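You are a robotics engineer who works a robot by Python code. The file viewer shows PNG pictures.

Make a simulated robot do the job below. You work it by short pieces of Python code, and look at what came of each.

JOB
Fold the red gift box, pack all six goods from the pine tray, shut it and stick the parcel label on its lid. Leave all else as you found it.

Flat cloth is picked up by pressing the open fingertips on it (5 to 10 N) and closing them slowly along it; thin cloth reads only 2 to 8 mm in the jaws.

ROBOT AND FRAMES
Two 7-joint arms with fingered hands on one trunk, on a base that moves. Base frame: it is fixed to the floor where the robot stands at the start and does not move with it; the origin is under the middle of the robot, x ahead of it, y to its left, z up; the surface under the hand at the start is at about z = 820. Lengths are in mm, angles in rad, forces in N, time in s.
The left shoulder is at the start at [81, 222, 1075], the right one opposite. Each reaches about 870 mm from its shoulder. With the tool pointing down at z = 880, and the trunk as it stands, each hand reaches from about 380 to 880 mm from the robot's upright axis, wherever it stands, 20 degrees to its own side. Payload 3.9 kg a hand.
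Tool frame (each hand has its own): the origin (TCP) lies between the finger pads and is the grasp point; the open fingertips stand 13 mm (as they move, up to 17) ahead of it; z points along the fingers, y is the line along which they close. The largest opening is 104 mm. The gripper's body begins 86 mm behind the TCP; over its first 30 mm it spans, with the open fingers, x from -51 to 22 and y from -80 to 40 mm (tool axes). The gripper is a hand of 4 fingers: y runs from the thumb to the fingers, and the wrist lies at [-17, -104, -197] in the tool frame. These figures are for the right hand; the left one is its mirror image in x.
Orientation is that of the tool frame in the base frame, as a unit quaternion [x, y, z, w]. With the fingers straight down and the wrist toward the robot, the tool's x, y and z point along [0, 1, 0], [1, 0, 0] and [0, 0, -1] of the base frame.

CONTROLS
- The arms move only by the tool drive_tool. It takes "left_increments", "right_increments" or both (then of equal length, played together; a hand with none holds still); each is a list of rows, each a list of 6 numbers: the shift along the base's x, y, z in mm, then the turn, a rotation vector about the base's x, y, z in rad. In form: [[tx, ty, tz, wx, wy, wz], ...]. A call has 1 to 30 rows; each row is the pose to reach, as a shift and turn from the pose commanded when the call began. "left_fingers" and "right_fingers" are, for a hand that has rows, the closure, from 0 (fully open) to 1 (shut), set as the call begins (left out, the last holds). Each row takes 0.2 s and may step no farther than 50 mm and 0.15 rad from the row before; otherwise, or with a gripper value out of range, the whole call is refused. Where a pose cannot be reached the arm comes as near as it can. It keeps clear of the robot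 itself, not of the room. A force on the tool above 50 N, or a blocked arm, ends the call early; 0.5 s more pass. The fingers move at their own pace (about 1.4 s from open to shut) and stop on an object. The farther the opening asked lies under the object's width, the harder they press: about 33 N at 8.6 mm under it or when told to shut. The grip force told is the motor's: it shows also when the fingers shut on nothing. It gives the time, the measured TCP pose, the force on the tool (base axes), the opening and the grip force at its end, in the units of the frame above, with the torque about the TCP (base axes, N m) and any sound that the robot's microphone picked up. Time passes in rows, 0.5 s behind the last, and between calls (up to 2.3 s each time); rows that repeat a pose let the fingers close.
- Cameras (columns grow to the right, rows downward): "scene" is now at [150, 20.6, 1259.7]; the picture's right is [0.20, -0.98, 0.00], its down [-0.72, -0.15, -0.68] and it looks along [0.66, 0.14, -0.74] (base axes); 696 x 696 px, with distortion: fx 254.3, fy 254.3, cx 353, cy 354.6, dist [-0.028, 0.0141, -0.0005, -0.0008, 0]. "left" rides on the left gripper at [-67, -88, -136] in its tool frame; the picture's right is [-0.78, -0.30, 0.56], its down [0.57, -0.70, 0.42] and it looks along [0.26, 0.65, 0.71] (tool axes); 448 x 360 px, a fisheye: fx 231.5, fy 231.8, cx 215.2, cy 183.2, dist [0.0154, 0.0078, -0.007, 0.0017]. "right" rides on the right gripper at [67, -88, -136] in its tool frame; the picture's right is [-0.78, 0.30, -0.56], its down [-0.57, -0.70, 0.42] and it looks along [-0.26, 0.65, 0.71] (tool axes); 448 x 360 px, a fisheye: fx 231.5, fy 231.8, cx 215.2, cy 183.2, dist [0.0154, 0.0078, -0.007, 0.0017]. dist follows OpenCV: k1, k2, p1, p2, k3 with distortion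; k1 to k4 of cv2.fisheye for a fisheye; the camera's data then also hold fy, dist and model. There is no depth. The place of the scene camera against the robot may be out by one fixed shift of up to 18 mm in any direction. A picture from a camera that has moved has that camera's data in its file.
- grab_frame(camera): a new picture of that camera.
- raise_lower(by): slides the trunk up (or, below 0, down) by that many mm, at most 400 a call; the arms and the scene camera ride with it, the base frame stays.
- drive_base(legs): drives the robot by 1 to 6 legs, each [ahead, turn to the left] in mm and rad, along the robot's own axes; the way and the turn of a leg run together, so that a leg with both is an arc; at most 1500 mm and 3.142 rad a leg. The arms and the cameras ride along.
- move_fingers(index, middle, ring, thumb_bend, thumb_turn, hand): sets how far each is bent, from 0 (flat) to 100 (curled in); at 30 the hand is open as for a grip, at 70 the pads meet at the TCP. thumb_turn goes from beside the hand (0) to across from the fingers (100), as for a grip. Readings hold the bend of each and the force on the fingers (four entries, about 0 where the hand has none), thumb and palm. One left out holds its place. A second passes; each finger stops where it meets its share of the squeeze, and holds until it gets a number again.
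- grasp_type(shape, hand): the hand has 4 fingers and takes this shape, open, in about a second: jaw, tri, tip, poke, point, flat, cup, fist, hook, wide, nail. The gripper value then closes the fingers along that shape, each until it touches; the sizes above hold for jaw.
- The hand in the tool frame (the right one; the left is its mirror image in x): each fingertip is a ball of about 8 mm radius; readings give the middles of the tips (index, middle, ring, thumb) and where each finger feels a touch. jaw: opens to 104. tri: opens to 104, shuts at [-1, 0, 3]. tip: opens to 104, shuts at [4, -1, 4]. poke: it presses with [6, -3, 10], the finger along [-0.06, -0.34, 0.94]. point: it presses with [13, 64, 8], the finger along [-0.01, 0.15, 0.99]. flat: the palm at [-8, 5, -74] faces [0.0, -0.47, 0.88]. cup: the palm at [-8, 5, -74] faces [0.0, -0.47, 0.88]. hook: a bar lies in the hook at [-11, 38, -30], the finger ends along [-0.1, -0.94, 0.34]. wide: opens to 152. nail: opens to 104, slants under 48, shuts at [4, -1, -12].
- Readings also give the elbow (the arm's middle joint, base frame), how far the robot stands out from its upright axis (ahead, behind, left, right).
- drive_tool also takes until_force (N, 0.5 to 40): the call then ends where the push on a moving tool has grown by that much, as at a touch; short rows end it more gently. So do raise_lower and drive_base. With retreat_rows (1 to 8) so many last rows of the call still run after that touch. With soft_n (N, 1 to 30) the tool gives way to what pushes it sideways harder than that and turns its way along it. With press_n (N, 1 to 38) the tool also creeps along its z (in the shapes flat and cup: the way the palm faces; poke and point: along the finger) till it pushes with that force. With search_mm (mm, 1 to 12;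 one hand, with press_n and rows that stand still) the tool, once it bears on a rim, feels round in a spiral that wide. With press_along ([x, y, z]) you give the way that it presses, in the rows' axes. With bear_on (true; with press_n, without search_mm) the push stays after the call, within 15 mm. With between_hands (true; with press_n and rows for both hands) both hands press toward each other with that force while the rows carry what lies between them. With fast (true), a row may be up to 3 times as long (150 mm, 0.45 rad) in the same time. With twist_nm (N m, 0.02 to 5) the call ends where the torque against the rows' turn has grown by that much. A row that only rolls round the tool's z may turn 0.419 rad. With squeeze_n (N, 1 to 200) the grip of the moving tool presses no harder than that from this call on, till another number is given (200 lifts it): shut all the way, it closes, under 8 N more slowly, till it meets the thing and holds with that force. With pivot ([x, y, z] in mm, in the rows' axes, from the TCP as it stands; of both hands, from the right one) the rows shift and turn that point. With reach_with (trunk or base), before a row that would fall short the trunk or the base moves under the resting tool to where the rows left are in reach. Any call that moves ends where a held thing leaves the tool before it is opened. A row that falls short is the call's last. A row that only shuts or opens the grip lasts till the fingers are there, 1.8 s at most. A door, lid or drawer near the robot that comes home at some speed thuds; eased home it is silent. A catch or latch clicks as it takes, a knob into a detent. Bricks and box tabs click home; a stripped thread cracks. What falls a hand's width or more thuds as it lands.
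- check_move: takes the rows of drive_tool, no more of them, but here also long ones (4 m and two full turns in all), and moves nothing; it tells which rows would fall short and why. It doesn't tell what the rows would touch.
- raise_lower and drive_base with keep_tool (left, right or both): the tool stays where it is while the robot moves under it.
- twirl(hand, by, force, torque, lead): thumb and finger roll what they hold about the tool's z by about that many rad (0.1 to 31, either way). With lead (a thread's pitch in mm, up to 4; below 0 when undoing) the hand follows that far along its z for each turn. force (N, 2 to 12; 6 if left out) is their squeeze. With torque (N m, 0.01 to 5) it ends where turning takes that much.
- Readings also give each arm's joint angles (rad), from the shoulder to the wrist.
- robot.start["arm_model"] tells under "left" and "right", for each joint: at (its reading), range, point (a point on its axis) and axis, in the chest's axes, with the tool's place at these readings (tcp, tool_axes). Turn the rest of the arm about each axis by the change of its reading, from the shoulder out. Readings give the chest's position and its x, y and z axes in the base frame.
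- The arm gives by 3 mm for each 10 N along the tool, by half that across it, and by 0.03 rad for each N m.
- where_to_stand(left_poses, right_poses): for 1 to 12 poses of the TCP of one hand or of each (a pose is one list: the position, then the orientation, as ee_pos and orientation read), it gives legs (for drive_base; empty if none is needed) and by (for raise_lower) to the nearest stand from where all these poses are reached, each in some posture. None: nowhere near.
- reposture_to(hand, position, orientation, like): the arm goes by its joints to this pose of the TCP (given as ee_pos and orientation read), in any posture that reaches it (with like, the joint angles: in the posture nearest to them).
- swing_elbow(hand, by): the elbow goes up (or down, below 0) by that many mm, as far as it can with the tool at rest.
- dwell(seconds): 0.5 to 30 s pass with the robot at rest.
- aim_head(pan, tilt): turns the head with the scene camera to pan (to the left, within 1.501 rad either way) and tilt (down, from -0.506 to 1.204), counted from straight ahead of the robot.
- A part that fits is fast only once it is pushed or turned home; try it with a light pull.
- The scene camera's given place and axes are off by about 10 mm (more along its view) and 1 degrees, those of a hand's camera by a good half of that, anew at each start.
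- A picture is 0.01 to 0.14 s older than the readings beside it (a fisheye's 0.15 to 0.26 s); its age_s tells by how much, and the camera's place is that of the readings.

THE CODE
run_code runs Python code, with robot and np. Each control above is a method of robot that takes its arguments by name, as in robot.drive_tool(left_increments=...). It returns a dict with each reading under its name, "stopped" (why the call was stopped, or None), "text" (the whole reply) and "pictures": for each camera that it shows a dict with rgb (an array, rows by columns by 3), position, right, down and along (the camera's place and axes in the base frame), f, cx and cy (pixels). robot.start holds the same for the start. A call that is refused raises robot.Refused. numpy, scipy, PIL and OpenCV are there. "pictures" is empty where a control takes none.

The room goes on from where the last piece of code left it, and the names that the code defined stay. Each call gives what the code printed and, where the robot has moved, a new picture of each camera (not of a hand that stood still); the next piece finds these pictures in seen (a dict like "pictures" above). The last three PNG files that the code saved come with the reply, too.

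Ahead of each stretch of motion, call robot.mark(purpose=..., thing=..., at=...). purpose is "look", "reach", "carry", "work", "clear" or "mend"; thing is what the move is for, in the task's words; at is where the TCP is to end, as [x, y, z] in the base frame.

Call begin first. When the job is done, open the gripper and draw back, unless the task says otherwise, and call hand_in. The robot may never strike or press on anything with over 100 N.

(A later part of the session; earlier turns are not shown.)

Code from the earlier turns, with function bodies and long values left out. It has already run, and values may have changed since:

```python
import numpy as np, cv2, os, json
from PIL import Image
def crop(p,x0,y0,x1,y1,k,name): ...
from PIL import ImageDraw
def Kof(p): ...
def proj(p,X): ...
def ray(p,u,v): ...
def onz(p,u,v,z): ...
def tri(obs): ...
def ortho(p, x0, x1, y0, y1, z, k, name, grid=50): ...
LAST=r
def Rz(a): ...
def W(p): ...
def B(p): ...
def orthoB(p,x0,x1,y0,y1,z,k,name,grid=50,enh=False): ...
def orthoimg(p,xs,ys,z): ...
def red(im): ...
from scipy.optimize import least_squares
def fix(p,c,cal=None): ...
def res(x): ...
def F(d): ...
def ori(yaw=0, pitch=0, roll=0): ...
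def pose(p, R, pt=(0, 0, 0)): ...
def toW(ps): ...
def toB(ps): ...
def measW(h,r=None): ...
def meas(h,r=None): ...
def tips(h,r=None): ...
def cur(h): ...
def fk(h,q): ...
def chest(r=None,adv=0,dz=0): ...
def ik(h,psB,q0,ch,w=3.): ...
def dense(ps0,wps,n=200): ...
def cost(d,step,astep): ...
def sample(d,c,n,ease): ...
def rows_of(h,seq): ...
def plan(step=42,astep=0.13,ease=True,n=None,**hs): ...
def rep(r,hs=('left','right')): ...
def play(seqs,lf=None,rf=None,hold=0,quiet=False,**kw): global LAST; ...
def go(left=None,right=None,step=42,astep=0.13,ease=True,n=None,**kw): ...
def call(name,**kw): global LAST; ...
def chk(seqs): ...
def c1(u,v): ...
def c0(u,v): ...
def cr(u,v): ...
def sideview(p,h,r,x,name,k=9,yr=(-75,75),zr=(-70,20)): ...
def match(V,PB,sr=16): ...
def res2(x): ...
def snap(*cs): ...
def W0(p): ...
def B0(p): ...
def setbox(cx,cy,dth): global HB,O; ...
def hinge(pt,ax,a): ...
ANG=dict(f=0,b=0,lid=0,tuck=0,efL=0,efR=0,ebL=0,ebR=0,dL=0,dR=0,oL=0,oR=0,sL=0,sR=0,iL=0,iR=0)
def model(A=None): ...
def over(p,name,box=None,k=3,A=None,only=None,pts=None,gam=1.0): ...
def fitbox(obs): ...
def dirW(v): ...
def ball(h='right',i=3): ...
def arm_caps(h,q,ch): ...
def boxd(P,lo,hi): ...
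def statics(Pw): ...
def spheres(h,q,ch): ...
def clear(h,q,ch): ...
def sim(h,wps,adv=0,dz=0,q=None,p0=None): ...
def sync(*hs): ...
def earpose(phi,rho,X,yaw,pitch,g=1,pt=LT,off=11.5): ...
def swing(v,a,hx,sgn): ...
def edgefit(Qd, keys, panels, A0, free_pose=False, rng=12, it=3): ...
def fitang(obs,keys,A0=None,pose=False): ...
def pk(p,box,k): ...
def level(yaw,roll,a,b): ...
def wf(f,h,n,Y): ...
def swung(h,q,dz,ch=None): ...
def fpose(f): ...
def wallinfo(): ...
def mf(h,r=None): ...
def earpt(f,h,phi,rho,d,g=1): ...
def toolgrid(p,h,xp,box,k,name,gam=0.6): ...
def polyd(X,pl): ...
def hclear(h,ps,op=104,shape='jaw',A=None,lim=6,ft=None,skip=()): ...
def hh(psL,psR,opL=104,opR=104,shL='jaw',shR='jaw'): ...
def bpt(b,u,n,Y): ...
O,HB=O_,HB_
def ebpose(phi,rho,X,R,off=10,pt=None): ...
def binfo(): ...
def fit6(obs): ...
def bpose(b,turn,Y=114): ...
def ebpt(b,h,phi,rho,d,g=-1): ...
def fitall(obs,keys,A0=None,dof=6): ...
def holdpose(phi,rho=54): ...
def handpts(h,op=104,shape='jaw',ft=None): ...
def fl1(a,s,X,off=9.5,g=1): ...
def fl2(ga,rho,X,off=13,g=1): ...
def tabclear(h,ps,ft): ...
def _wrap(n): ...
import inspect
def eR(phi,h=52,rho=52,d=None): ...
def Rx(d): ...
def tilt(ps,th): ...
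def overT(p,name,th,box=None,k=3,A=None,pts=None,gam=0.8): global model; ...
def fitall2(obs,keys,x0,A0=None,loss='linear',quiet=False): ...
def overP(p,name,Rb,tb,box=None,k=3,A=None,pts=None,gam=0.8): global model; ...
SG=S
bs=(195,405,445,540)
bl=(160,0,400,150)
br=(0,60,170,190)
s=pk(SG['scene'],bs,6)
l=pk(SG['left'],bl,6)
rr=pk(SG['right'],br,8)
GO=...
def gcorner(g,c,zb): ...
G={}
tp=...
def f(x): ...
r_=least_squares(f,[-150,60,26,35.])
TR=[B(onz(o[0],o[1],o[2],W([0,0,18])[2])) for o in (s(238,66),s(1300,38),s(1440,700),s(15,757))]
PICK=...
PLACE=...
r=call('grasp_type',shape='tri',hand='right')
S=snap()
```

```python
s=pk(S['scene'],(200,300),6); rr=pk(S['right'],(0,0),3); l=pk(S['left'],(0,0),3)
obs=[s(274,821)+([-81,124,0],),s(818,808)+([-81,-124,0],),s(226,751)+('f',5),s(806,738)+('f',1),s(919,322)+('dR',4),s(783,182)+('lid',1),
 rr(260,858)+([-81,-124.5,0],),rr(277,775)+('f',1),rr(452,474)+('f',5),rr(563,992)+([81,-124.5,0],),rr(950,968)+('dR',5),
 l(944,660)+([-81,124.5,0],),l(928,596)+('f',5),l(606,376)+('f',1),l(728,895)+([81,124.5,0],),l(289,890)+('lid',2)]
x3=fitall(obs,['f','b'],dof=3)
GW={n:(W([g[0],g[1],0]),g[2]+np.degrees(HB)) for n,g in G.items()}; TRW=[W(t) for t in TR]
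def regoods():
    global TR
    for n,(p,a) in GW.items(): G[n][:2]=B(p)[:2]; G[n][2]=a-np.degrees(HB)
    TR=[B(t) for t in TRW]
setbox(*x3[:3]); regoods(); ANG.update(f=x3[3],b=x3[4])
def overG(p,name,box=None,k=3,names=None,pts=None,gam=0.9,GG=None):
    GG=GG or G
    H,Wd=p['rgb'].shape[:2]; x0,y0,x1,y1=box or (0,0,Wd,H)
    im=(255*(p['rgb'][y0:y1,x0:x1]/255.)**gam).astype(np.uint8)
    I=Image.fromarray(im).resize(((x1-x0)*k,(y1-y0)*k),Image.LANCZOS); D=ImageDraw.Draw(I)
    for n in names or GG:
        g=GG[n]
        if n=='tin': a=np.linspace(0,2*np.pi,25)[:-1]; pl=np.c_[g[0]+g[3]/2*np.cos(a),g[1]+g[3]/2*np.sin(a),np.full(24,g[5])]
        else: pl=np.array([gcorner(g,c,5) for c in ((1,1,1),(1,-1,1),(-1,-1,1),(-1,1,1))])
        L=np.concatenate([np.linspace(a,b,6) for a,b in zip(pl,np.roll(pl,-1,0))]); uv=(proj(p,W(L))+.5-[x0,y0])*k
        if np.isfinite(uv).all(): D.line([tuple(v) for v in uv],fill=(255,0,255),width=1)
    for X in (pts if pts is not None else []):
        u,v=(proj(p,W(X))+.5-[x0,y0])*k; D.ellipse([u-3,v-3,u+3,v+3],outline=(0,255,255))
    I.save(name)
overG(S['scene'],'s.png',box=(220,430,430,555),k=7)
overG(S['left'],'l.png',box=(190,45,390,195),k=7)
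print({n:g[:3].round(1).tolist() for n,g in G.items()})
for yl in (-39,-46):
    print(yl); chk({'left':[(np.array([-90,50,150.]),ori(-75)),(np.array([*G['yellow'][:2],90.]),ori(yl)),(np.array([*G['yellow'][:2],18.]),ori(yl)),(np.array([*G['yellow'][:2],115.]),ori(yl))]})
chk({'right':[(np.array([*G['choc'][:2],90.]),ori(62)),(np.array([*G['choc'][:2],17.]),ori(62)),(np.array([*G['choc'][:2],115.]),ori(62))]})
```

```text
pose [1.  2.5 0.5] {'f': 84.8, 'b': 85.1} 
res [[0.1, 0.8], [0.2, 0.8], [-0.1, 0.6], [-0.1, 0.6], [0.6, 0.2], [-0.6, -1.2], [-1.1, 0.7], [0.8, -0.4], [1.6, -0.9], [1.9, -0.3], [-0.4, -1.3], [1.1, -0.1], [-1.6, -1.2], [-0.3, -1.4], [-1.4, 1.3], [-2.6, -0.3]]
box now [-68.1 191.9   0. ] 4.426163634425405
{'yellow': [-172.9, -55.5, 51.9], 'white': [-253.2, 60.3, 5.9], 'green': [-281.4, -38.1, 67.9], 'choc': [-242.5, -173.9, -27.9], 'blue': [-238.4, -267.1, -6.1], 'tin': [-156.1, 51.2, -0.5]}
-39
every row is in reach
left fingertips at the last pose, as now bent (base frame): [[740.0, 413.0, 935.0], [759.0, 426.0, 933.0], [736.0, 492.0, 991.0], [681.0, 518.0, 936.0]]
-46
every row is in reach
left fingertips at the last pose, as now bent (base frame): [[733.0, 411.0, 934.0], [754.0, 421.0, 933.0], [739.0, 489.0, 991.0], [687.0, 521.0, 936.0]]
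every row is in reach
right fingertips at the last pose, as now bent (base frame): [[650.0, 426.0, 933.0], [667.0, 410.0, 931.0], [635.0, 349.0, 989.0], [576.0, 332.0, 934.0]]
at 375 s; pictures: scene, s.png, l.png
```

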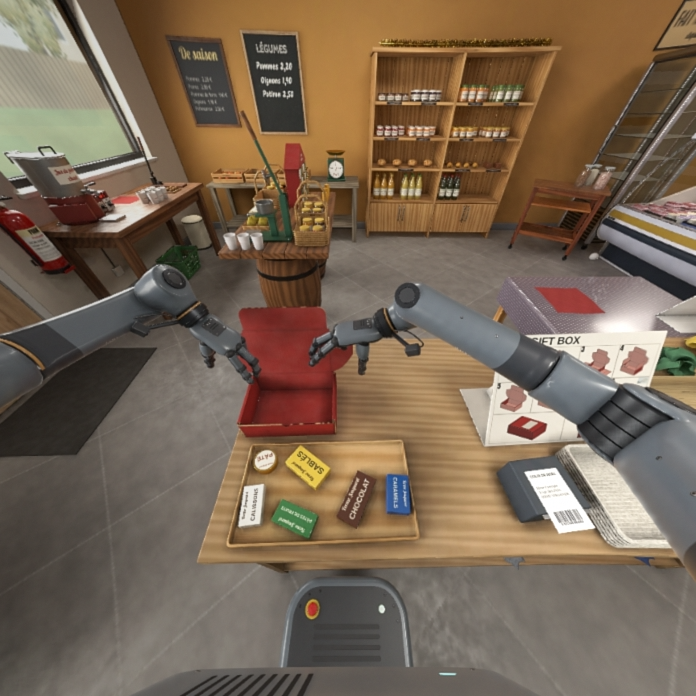

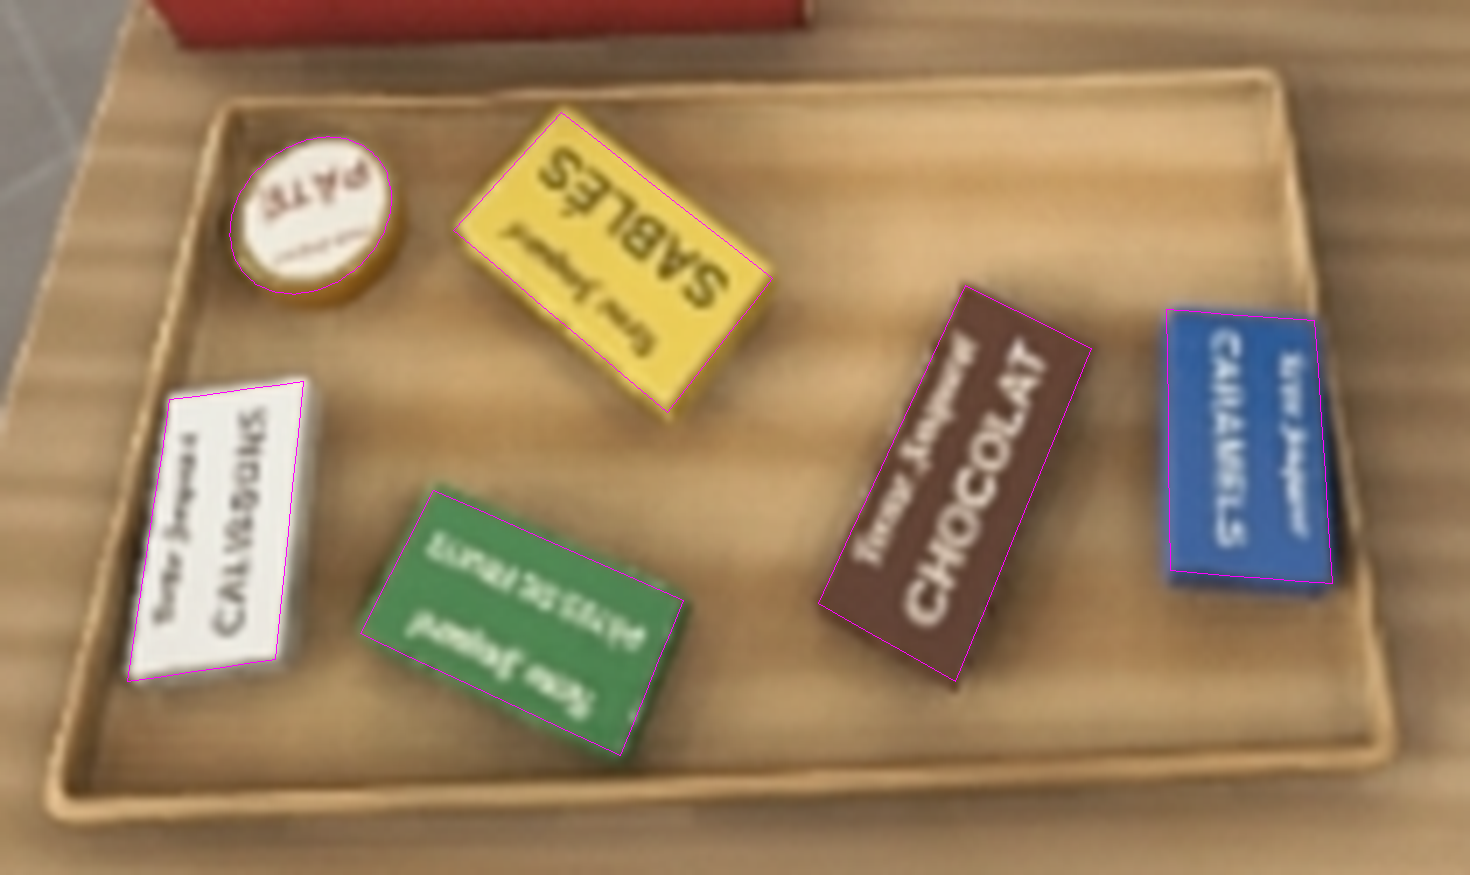

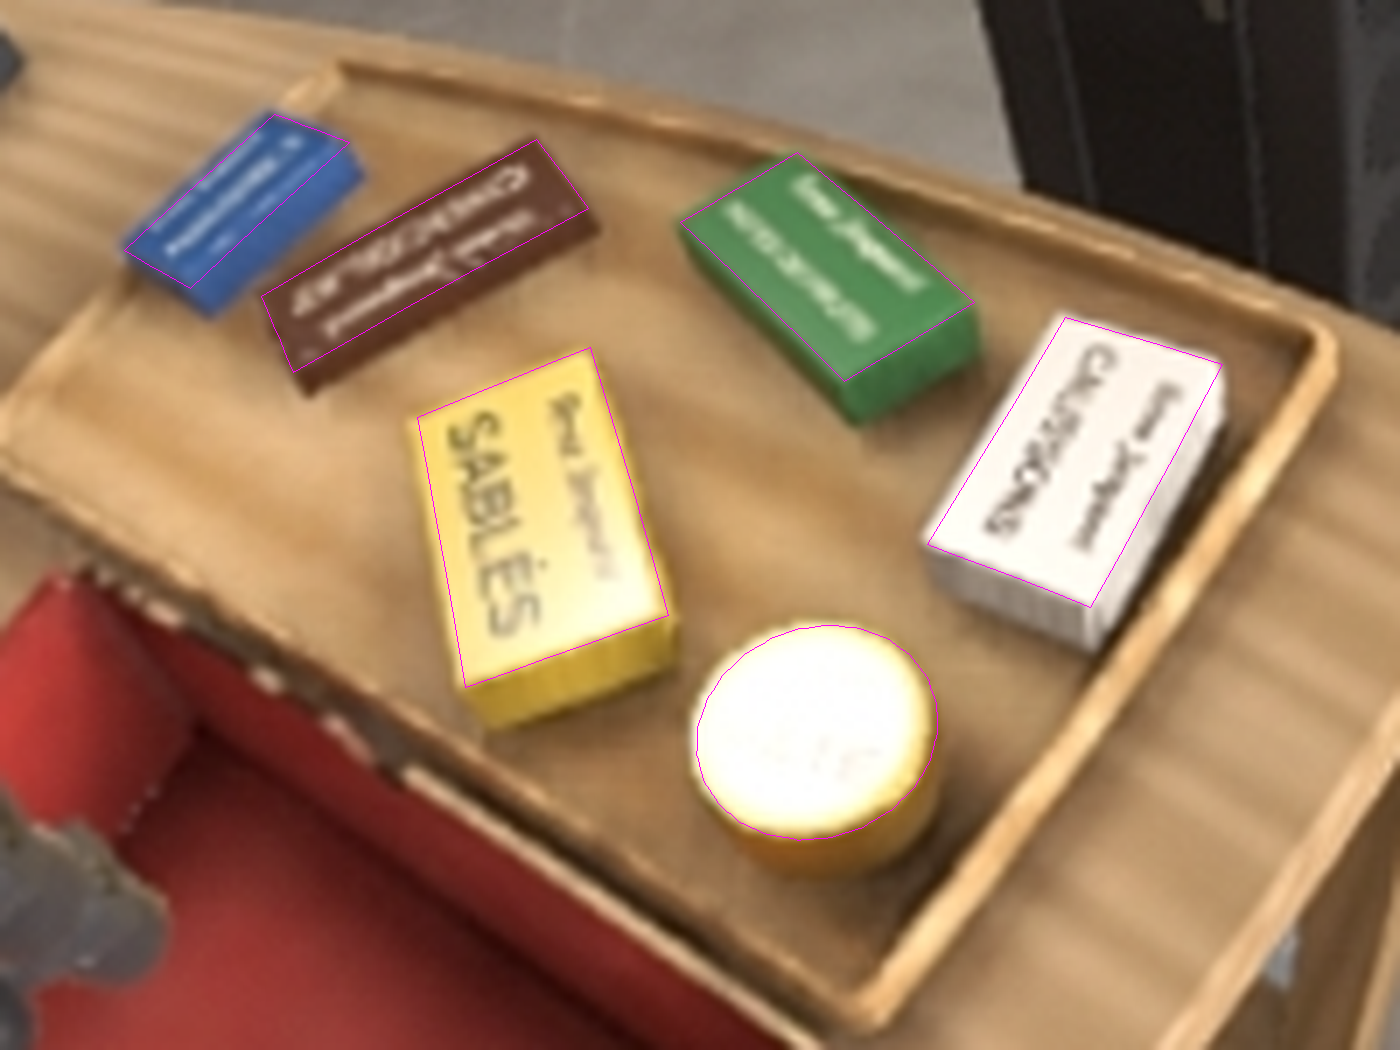

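```python
RY=ori(-39); RC=ori(62.1,1)
robot.mark(purpose='reach',thing='the CHOCOLAT bar and the SABLÉS box in the pine tray',at=[float(v) for v in W([*G['choc'][:2],18])])
gy=G['yellow'][:2]; gc=G['choc'][:2]
r=go(left=[(np.array([-95,40,150.]),ori(-70)),(np.array([*gy+[6,8],85.]),ori(-43)),(np.array([*gy,50.]),RY)],right=[(np.array([*gc+[25,4],95.]),ori(66,4)),(np.array([*gc,48.]),RC)],lf=0.33,rf=0.38,step=45,astep=0.14)
print(tips('left'),tips('right'),LAST['left_joint angles'],LAST['right_joint angles'])
S=snap('left','right')
overG(S['left'],'l.png',k=3,pts=[np.r_[t[:2],G['yellow'][5]] for t in tips('left')[[0,1,3]]])
overG(S['right'],'r.png',k=3,pts=[np.r_[t[:2],G['choc'][5]] for t in tips('right')[[0,1,3]]])
```

```text
left joints allow a turn about the tool's z of [6.283, -0.175]
   right joints allow a turn about the tool's z of [1.92, -3.84]
t=378.7 left: tcp [-174.4  -54.7   50.2] dev [-1.5  0.8  0.2] F [0.3 0.1 0.3] w 68.3 ff [0.0, 0.0, 0.1, 0.0, 0.0, 0.0] elb [-503.9  243.8  248.3]
t=378.7 right: tcp [-243.7 -172.5   48.5] dev [-1.2  1.4  0.5] F [ 0.1 -0.6 -0.2] w 65.2 ff [0.1, 0.0, 0.1, 0.0, 0.0, 0.0] elb [-446.7 -577.5  300.9]
[[-148.3  -89.    45.5]
 [-134.6  -72.8   46.8]
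 [-160.8  -27.3  102.6]
 [-208.5  -26.5   47.2]] [[-234.3 -132.6   45.4]
 [-215.8 -141.3   45.3]
 [-220.8 -193.5  101.8]
 [-262.9 -209.    44.6]] [-0.129, 0.644, -0.389, 2.042, -2.531, 0.986, 3.012] [0.239, 0.918, -1.19, 2.262, 0.368, -0.799, 0.271]
at 379 s; pictures: scene, right, left, l.png, r.png
```

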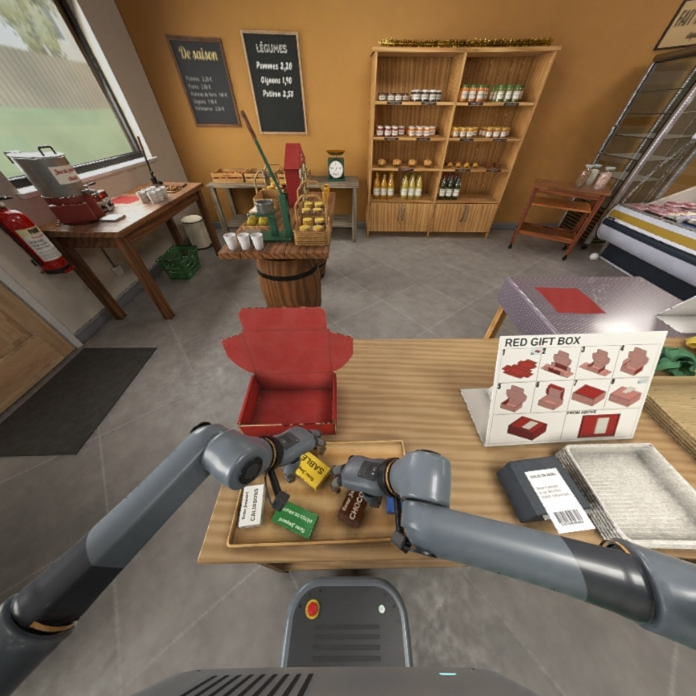

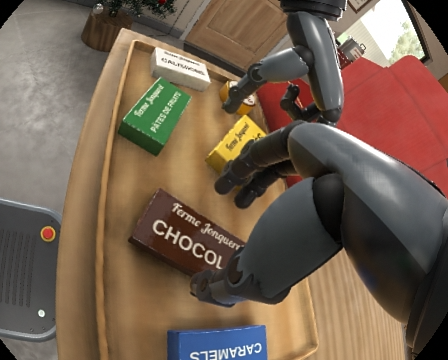

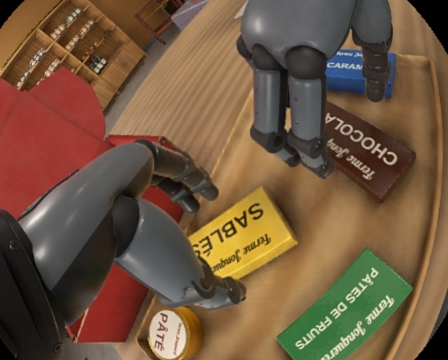

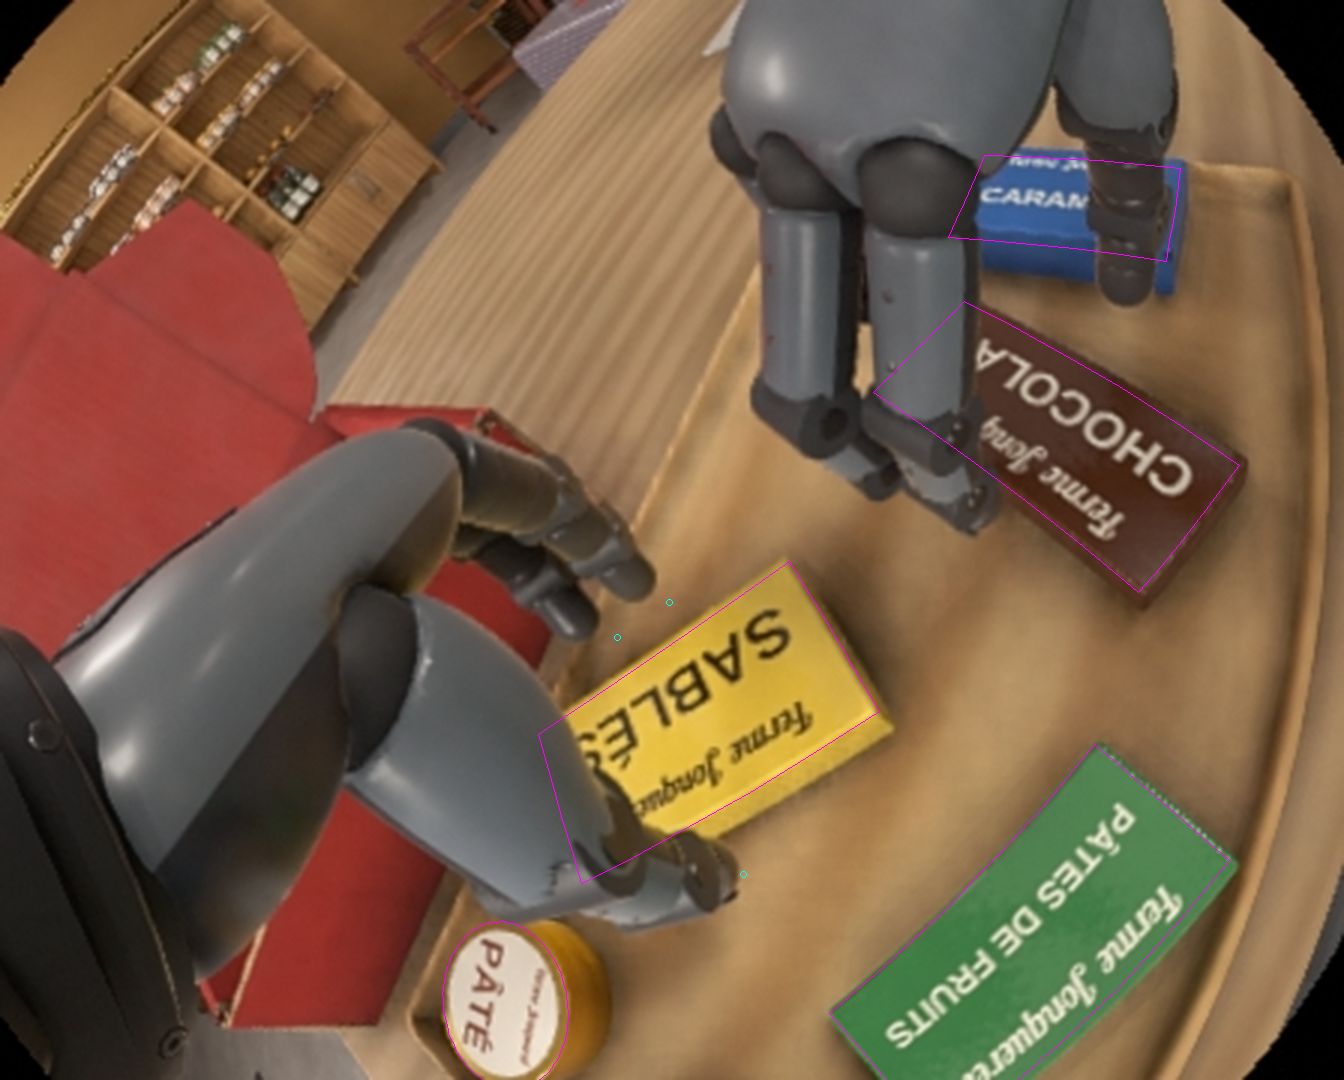

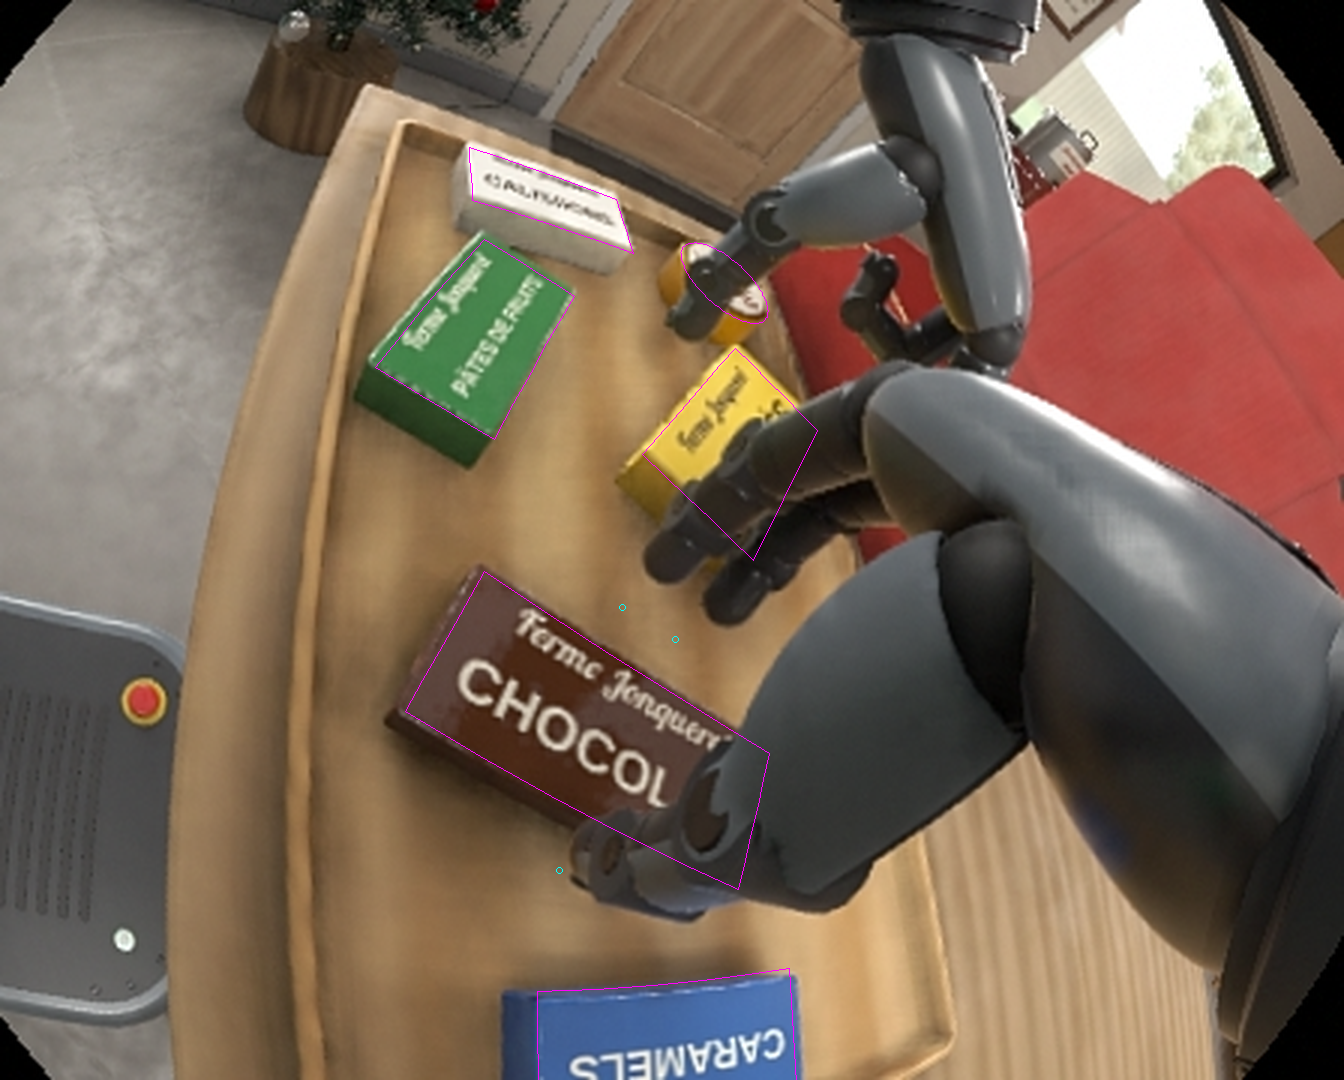

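```python
r=go(left=[(np.array([*gy+[1.2,-0.8],19.5]),RY)],right=[(np.array([*gc+[0,-1.2],16.5]),RC)],n=3,ease=True)
print(tips('left'),tips('right'))
p=robot.grab_frame(camera='scene')['pictures']['scene']
Image.fromarray(p['rgb'][325:450,480:675]).resize((195*8,125*8),Image.LANCZOS).save('b.png')
```

```text
right_touch [None, None, None, [4.4, -45.9, 12.2]]
   left joints allow a turn about the tool's z of [5.76, -0.175]
   right joints allow a turn about the tool's z of [1.92, -3.665]
t=380.5 left: tcp [-173.4  -57.5   20.9] dev [-1.7 -1.2  1.4] F [0.  0.2 0.6] w 68.3 ff [0.0, 0.0, 0.0, 0.0, 0.0, 0.0] elb [-522.8  222.1  232. ]
t=380.5 right: tcp [-243.9 -174.2   17.2] dev [-1.4  0.9  0.7] F [-0.4  0.7  3. ] w 65.2 ff [0.0, 0.0, 0.0, 0.0, 3.4, 0.1] elb [-451.1 -569.4  291. ]
[[-147.3  -91.9   16.2]
 [-133.6  -75.7   17.5]
 [-159.8  -30.2   73.4]
 [-207.4  -29.3   17.9]] [[-234.6 -134.4   14. ]
 [-216.1 -142.9   13.9]
 [-220.9 -195.1   70.5]
 [-263.  -210.8   13.4]]
at 381 s; pictures: scene, right, left, b.png
```

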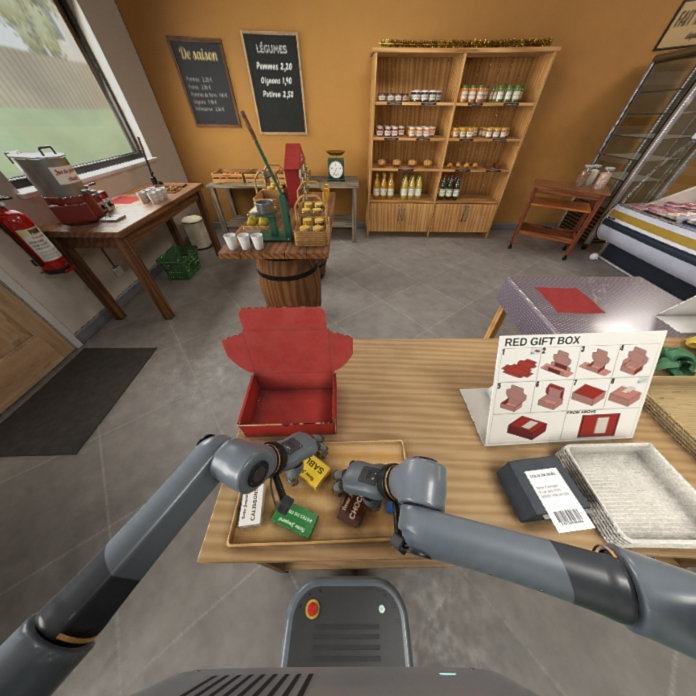

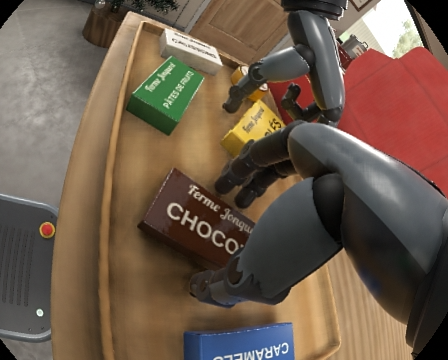

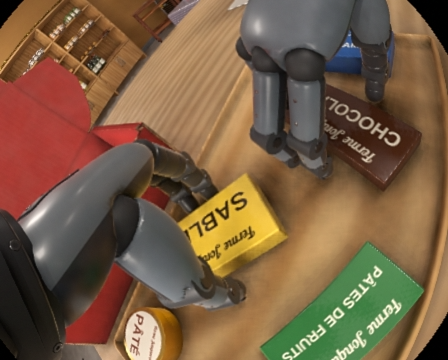

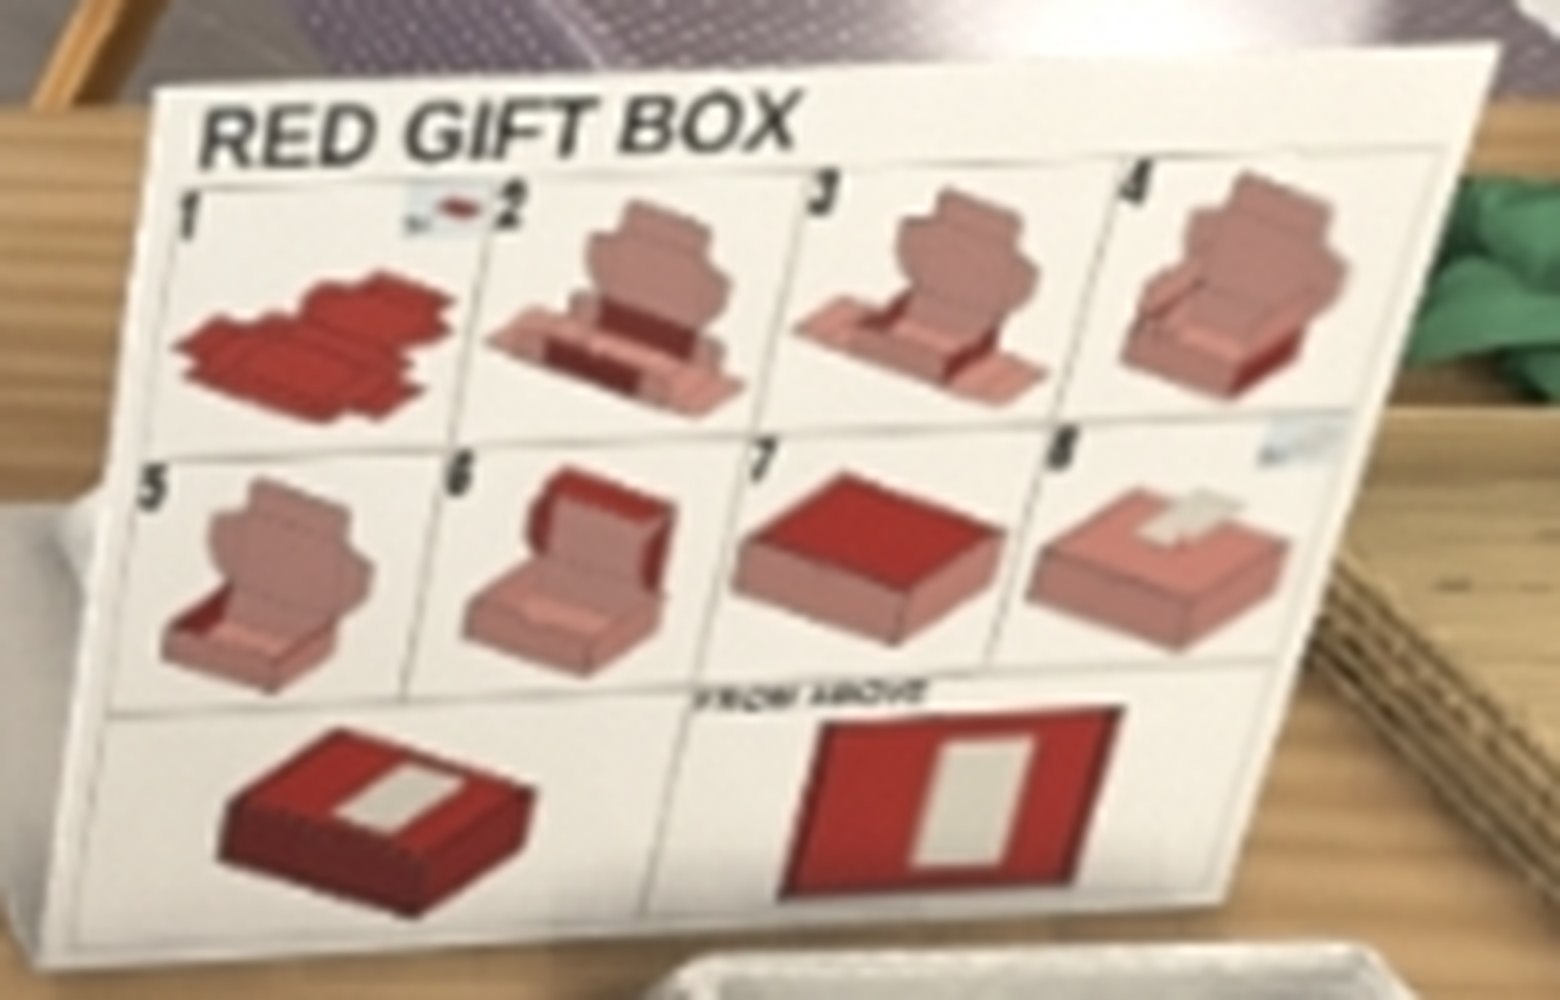

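```python
pL,RL=cur('left'); pR,RR=cur('right')
r=play({'left':[(pL+[0,0.8,-1],RL)],'right':[(pR+[0,0,1.0],RR)]},lf=1.0,rf=1.0,squeeze_n=16,hold=5)
print(tips('left'),tips('right'),LAST['left_gripper_force'],LAST['right_gripper_force'])
```

```text
left_mean force [0.24, 0.13, 0.1]
   left_touch [[-10.1, 26.1, 3.9], [10.5, 26.9, 4.1], None, [1.6, -28.6, 3.0]]
   right_mean force [-0.4, 0.03, 1.6]
   right_touch [[8.9, 21.6, 3.6], [-11.8, 22.4, 3.2], None, [0.4, -29.2, 3.7]]
   left joints allow a turn about the tool's z of [5.76, -0.175]
   right joints allow a turn about the tool's z of [1.92, -3.84]
t=382.2 left: tcp [-173.5  -57.7   20.6] dev [-1.8 -2.2  2.1] F [ 0.9 -0.4 -0.3] w 48.0 ff [7.9, 7.4, 0.0, 0.0, 15.2, 0.0] elb [-528.6  217.   231.4]
t=382.2 right: tcp [-244.  -174.7   17.3] dev [-1.5  0.4 -0.2] F [-0.8 -0.1  1.3] w 43.6 ff [6.8, 7.2, 0.0, 0.0, 16.5, 0.1] elb [-451.1 -569.4  291. ]
[[-154.7  -85.5   16.6]
 [-141.7  -68.3   16.5]
 [-160.2  -30.1   80.4]
 [-199.   -36.1   17.1]] [[-239.3 -146.    13.5]
 [-220.7 -155.5   12.8]
 [-220.9 -196.2   74.7]
 [-259.7 -204.2   14. ]] 16.0 16.3
at 382 s; pictures: scene, right, left
```

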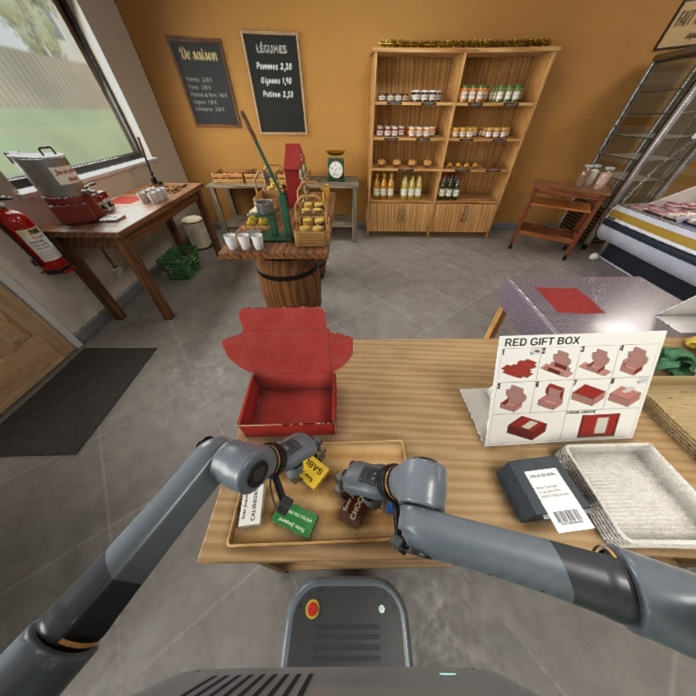

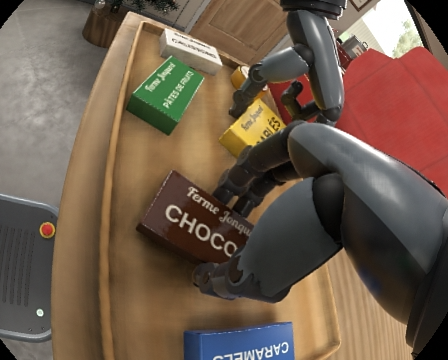

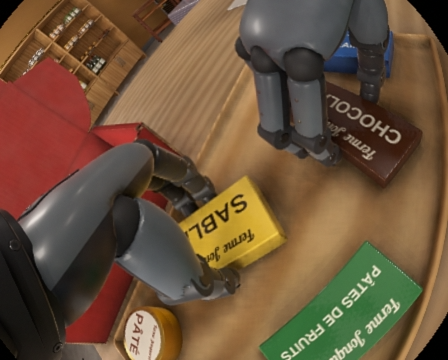

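```python
def P(x,y,z,yaw,pit=0,rol=0): return (np.array([x,y,z],float),ori(yaw,pit,rol))
def vet(seq,opL=60,opR=60,shL='tri',shR='tri',A=None,lim=5):
    N=len(next(iter(seq.values()))); m=(999,)
    for i in range(N):
        a=seq['left'][i] if 'left' in seq else cur('left'); b=seq['right'][i] if 'right' in seq else cur('right')
        d=hh(a,b,opL,opR,shL,shR)
        if d[0]<m[0]: m=d+(i,)
        for h,ps,op,sh in (('left',a,opL,shL),('right',b,opR,shR)):
            if h in seq:
                c=hclear(h,ps,op,sh,A=A,lim=lim,skip=('base','efL','efR','ebL','ebR','oL','oR'))
                if c: print(i,h,ps[0].round(),c)
    print('rows',N,'hand-hand',m)
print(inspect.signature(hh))
pL,_=cur('left'); pR,_=cur('right')
lw=[P(pL[0],pL[1],60,-41),P(pL[0]+15,pL[1]+14,103,-50),P(-70,22,118,-75),P(2,50,100,-89),P(6,53,55,-90),P(6,53,17,-90)]
rw=[P(pR[0],pR[1],55,62,1),P(-200,-170,108,70,1),P(-130,-160,115,80,1)]
seq=plan(step=42,left=lw,right=rw); vet(seq,54,48)
```

```text
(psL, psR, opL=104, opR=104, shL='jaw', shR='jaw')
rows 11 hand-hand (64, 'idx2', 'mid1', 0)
at 382 s; pictures: none, as the robot has not moved
```

```python
robot.mark(purpose='carry',thing='SABLÉS box (into the red gift box); CHOCOLAT lifted along',at=[float(v) for v in W([6,53,17])])
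seq=plan(step=34,left=lw,right=rw)
r=play(seq); print(tips('left'),tips('right'))
S=snap('left','right')
G['yellow'][:3]=[6,54,0]
overG(S['left'],'l.png',k=3,names=['yellow'])
over(S['right'],'r.png',k=3,only=['base','f','sL','sR'])
```

```text
left_touch [[-8.7, 26.0, 3.9], [10.7, 25.8, 4.5], None, [0.3, -29.3, 2.5]]
   right_touch [[9.3, 22.9, 4.8], [-11.4, 21.7, 4.1], None, [-0.9, -28.4, 3.6]]
   left joints allow a turn about the tool's z of [0.524, -1.396]
   right joints allow a turn about the tool's z of [2.269, -3.142]
t=385.8 left: tcp [ 5.7 52.  24.7] dev [-0.3 -1.   7.7] F [-1.2  2.   7.8] w 48.0 ff [8.2, 7.2, 0.1, 0.1, 17.9, 0.1] elb [-311.5  190.8  290.9]
t=385.8 right: tcp [-131.3 -160.9  114.6] dev [-1.3 -0.9 -0.4] F [-0.1 -0.1 -0.8] w 43.0 ff [7.2, 8.1, 0.0, 0.0, 15.4, 0.1] elb [-323.8 -558.6  365. ]
[[-3.3 21.1 20.3]
 [17.1 21.3 20.7]
 [35.  56.2 89.9]
 [ 6.2 87.3 21.7]] [[-135.  -133.1  111.7]
 [-115.  -135.6  110.3]
 [-102.9 -171.9  178.2]
 [-137.2 -193.8  111.2]]
at 386 s; pictures: scene, right, left, l.png, r.png
```

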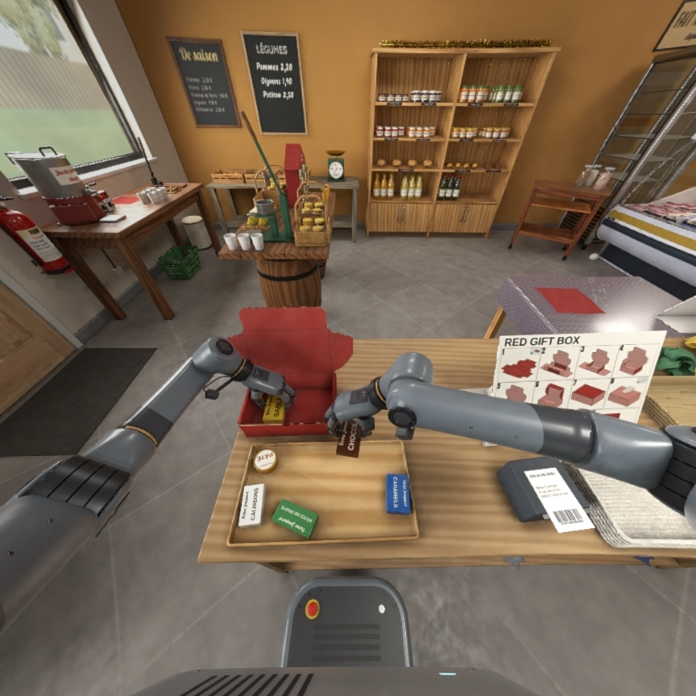

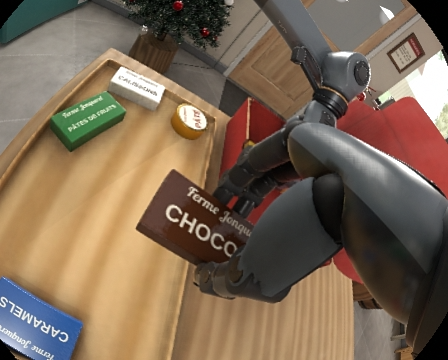

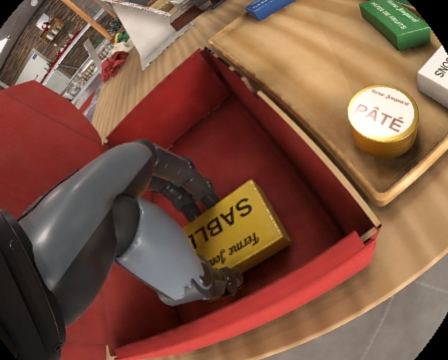

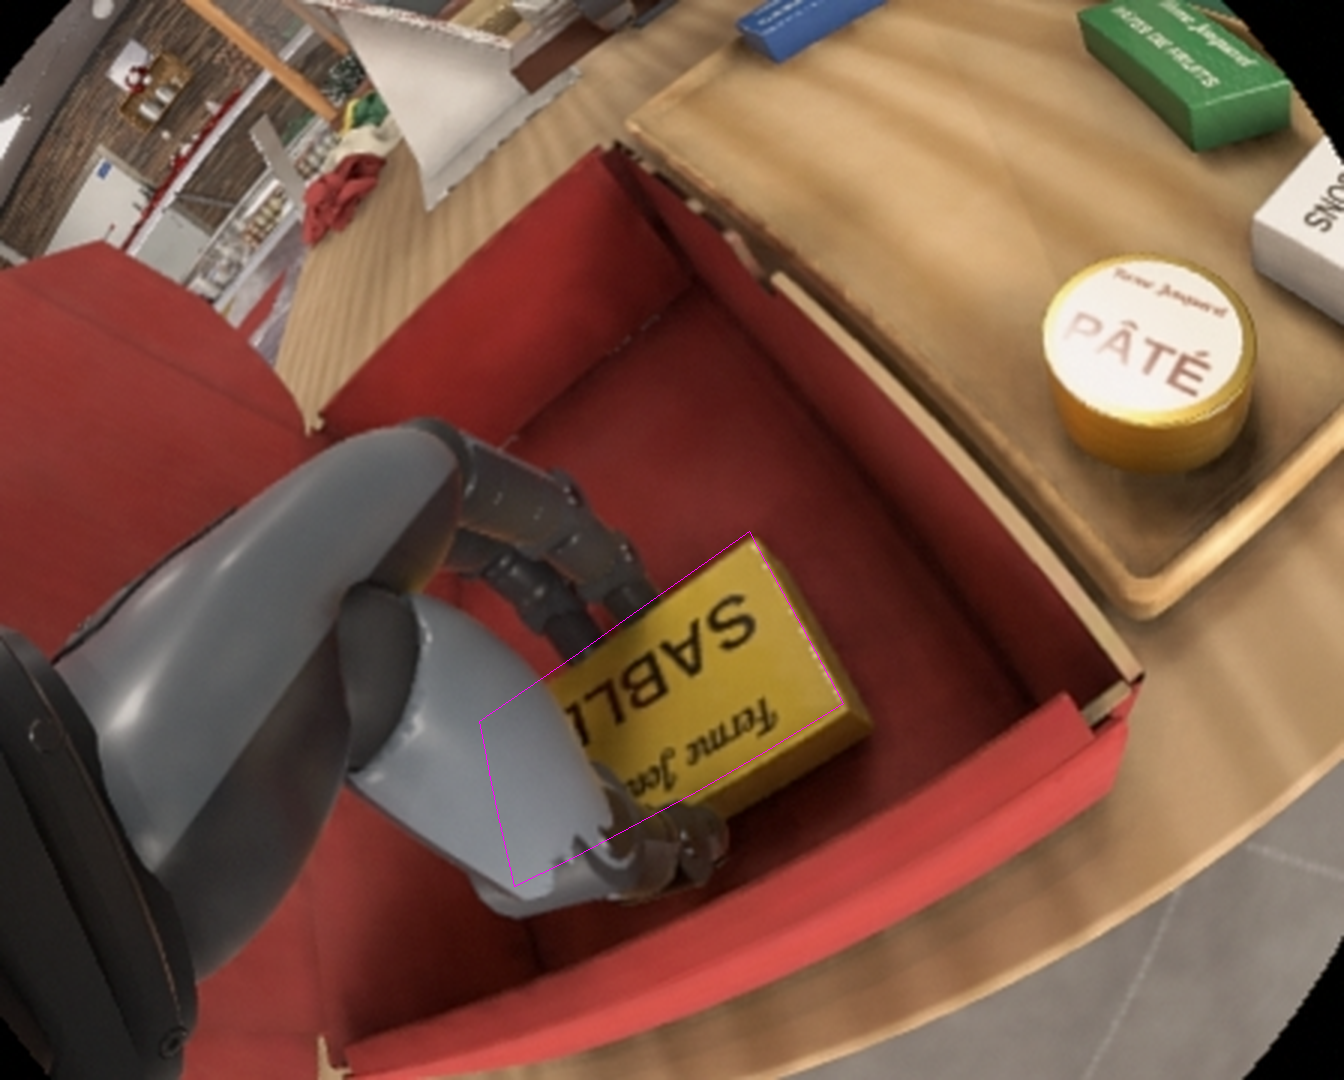

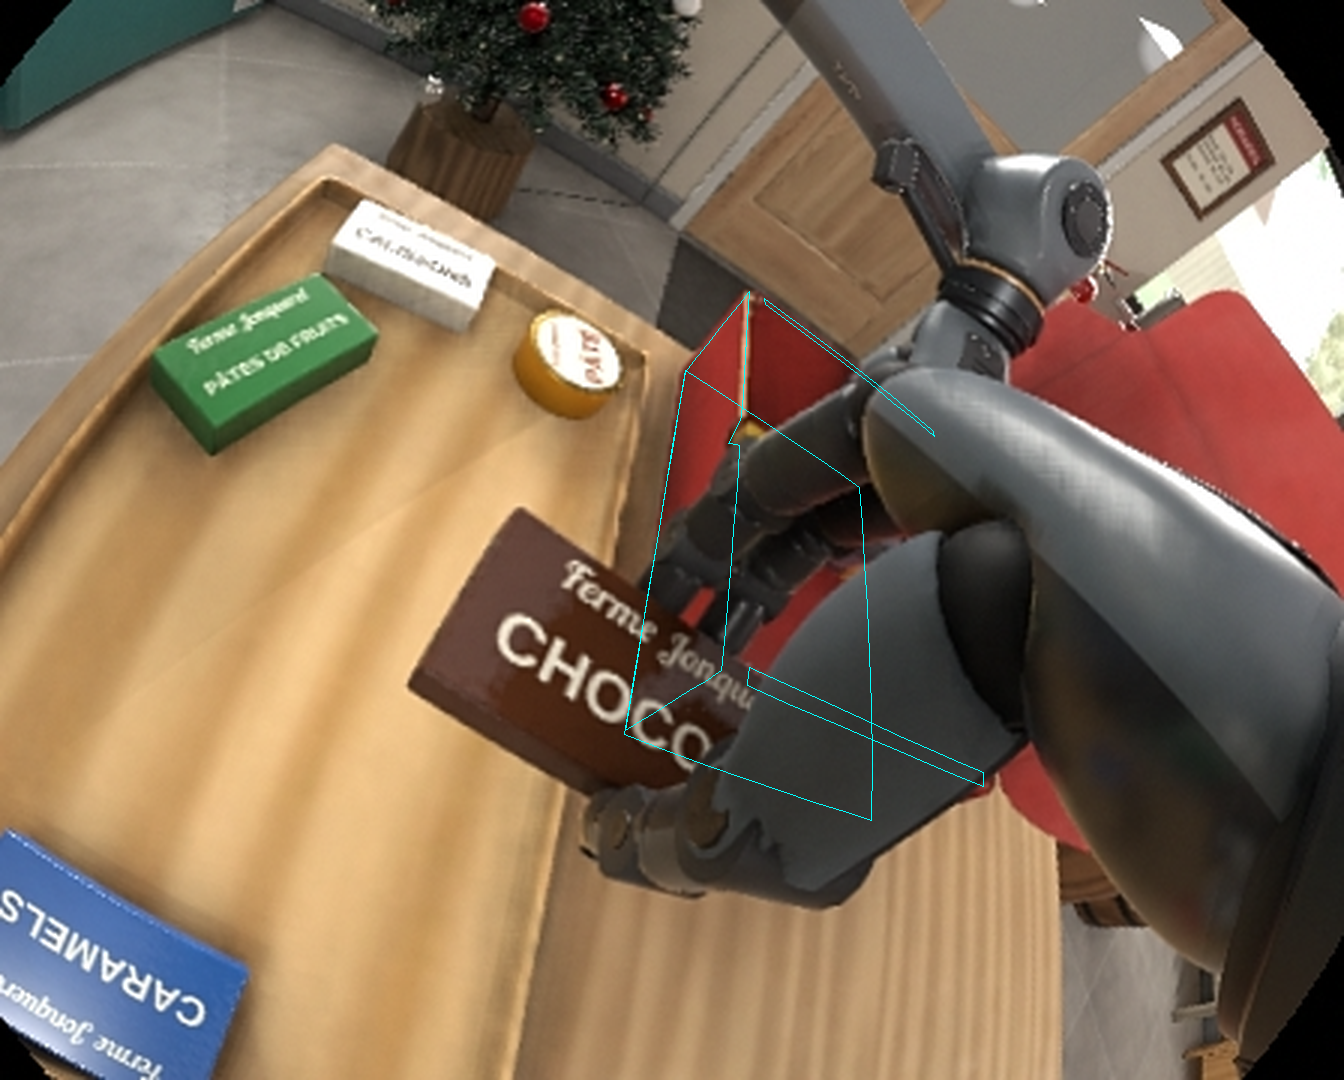

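```python
gw=G['white'][:2]; YW=G['white'][2]-180
lw=[P(6,53,60,-90),P(0,55,105,-92),P(-90,65,125,-122),P(-200,63,105,-158),P(gw[0]+2,gw[1],70,YW+2),P(gw[0],gw[1],50,YW)]
rw=[P(-115,-150,116,82,1),P(-50,-100,118,87,1),P(4,-54,100,90,1),P(10,-50,55,90,1),P(10,-50,15.5,90,1)]
seq=plan(step=36,left=lw,right=rw); 
N=len(seq['left']); print(N)
# right starts two rows late, so that the left is out of the box first
sr=plan(step=36,right=rw,n=N-3)['right']; seq['right']=[cur('right')]*3+sr
vet(seq,66,48); chk(seq)
print(max(np.linalg.norm(a[0]-b[0]) for a,b in zip(sr,sr[1:])))
```

```text
15
0 left [ 6. 53. 38.] {'th2-iL': 4, 'th3-iL': 5}
rows 15 hand-hand (70, 'mid1', 'idx1', 6)
every row is in reach
left fingertips at the last pose, as now bent (base frame): [[641.0, 617.0, 868.0], [638.0, 597.0, 868.0], [669.0, 572.0, 937.0], [705.0, 596.0, 869.0]]
right fingertips at the last pose, as now bent (base frame): [[894.0, 453.0, 832.0], [913.0, 447.0, 832.0], [922.0, 410.0, 899.0], [885.0, 391.0, 832.0]]
23.777799370655668
at 386 s; pictures: scene
```

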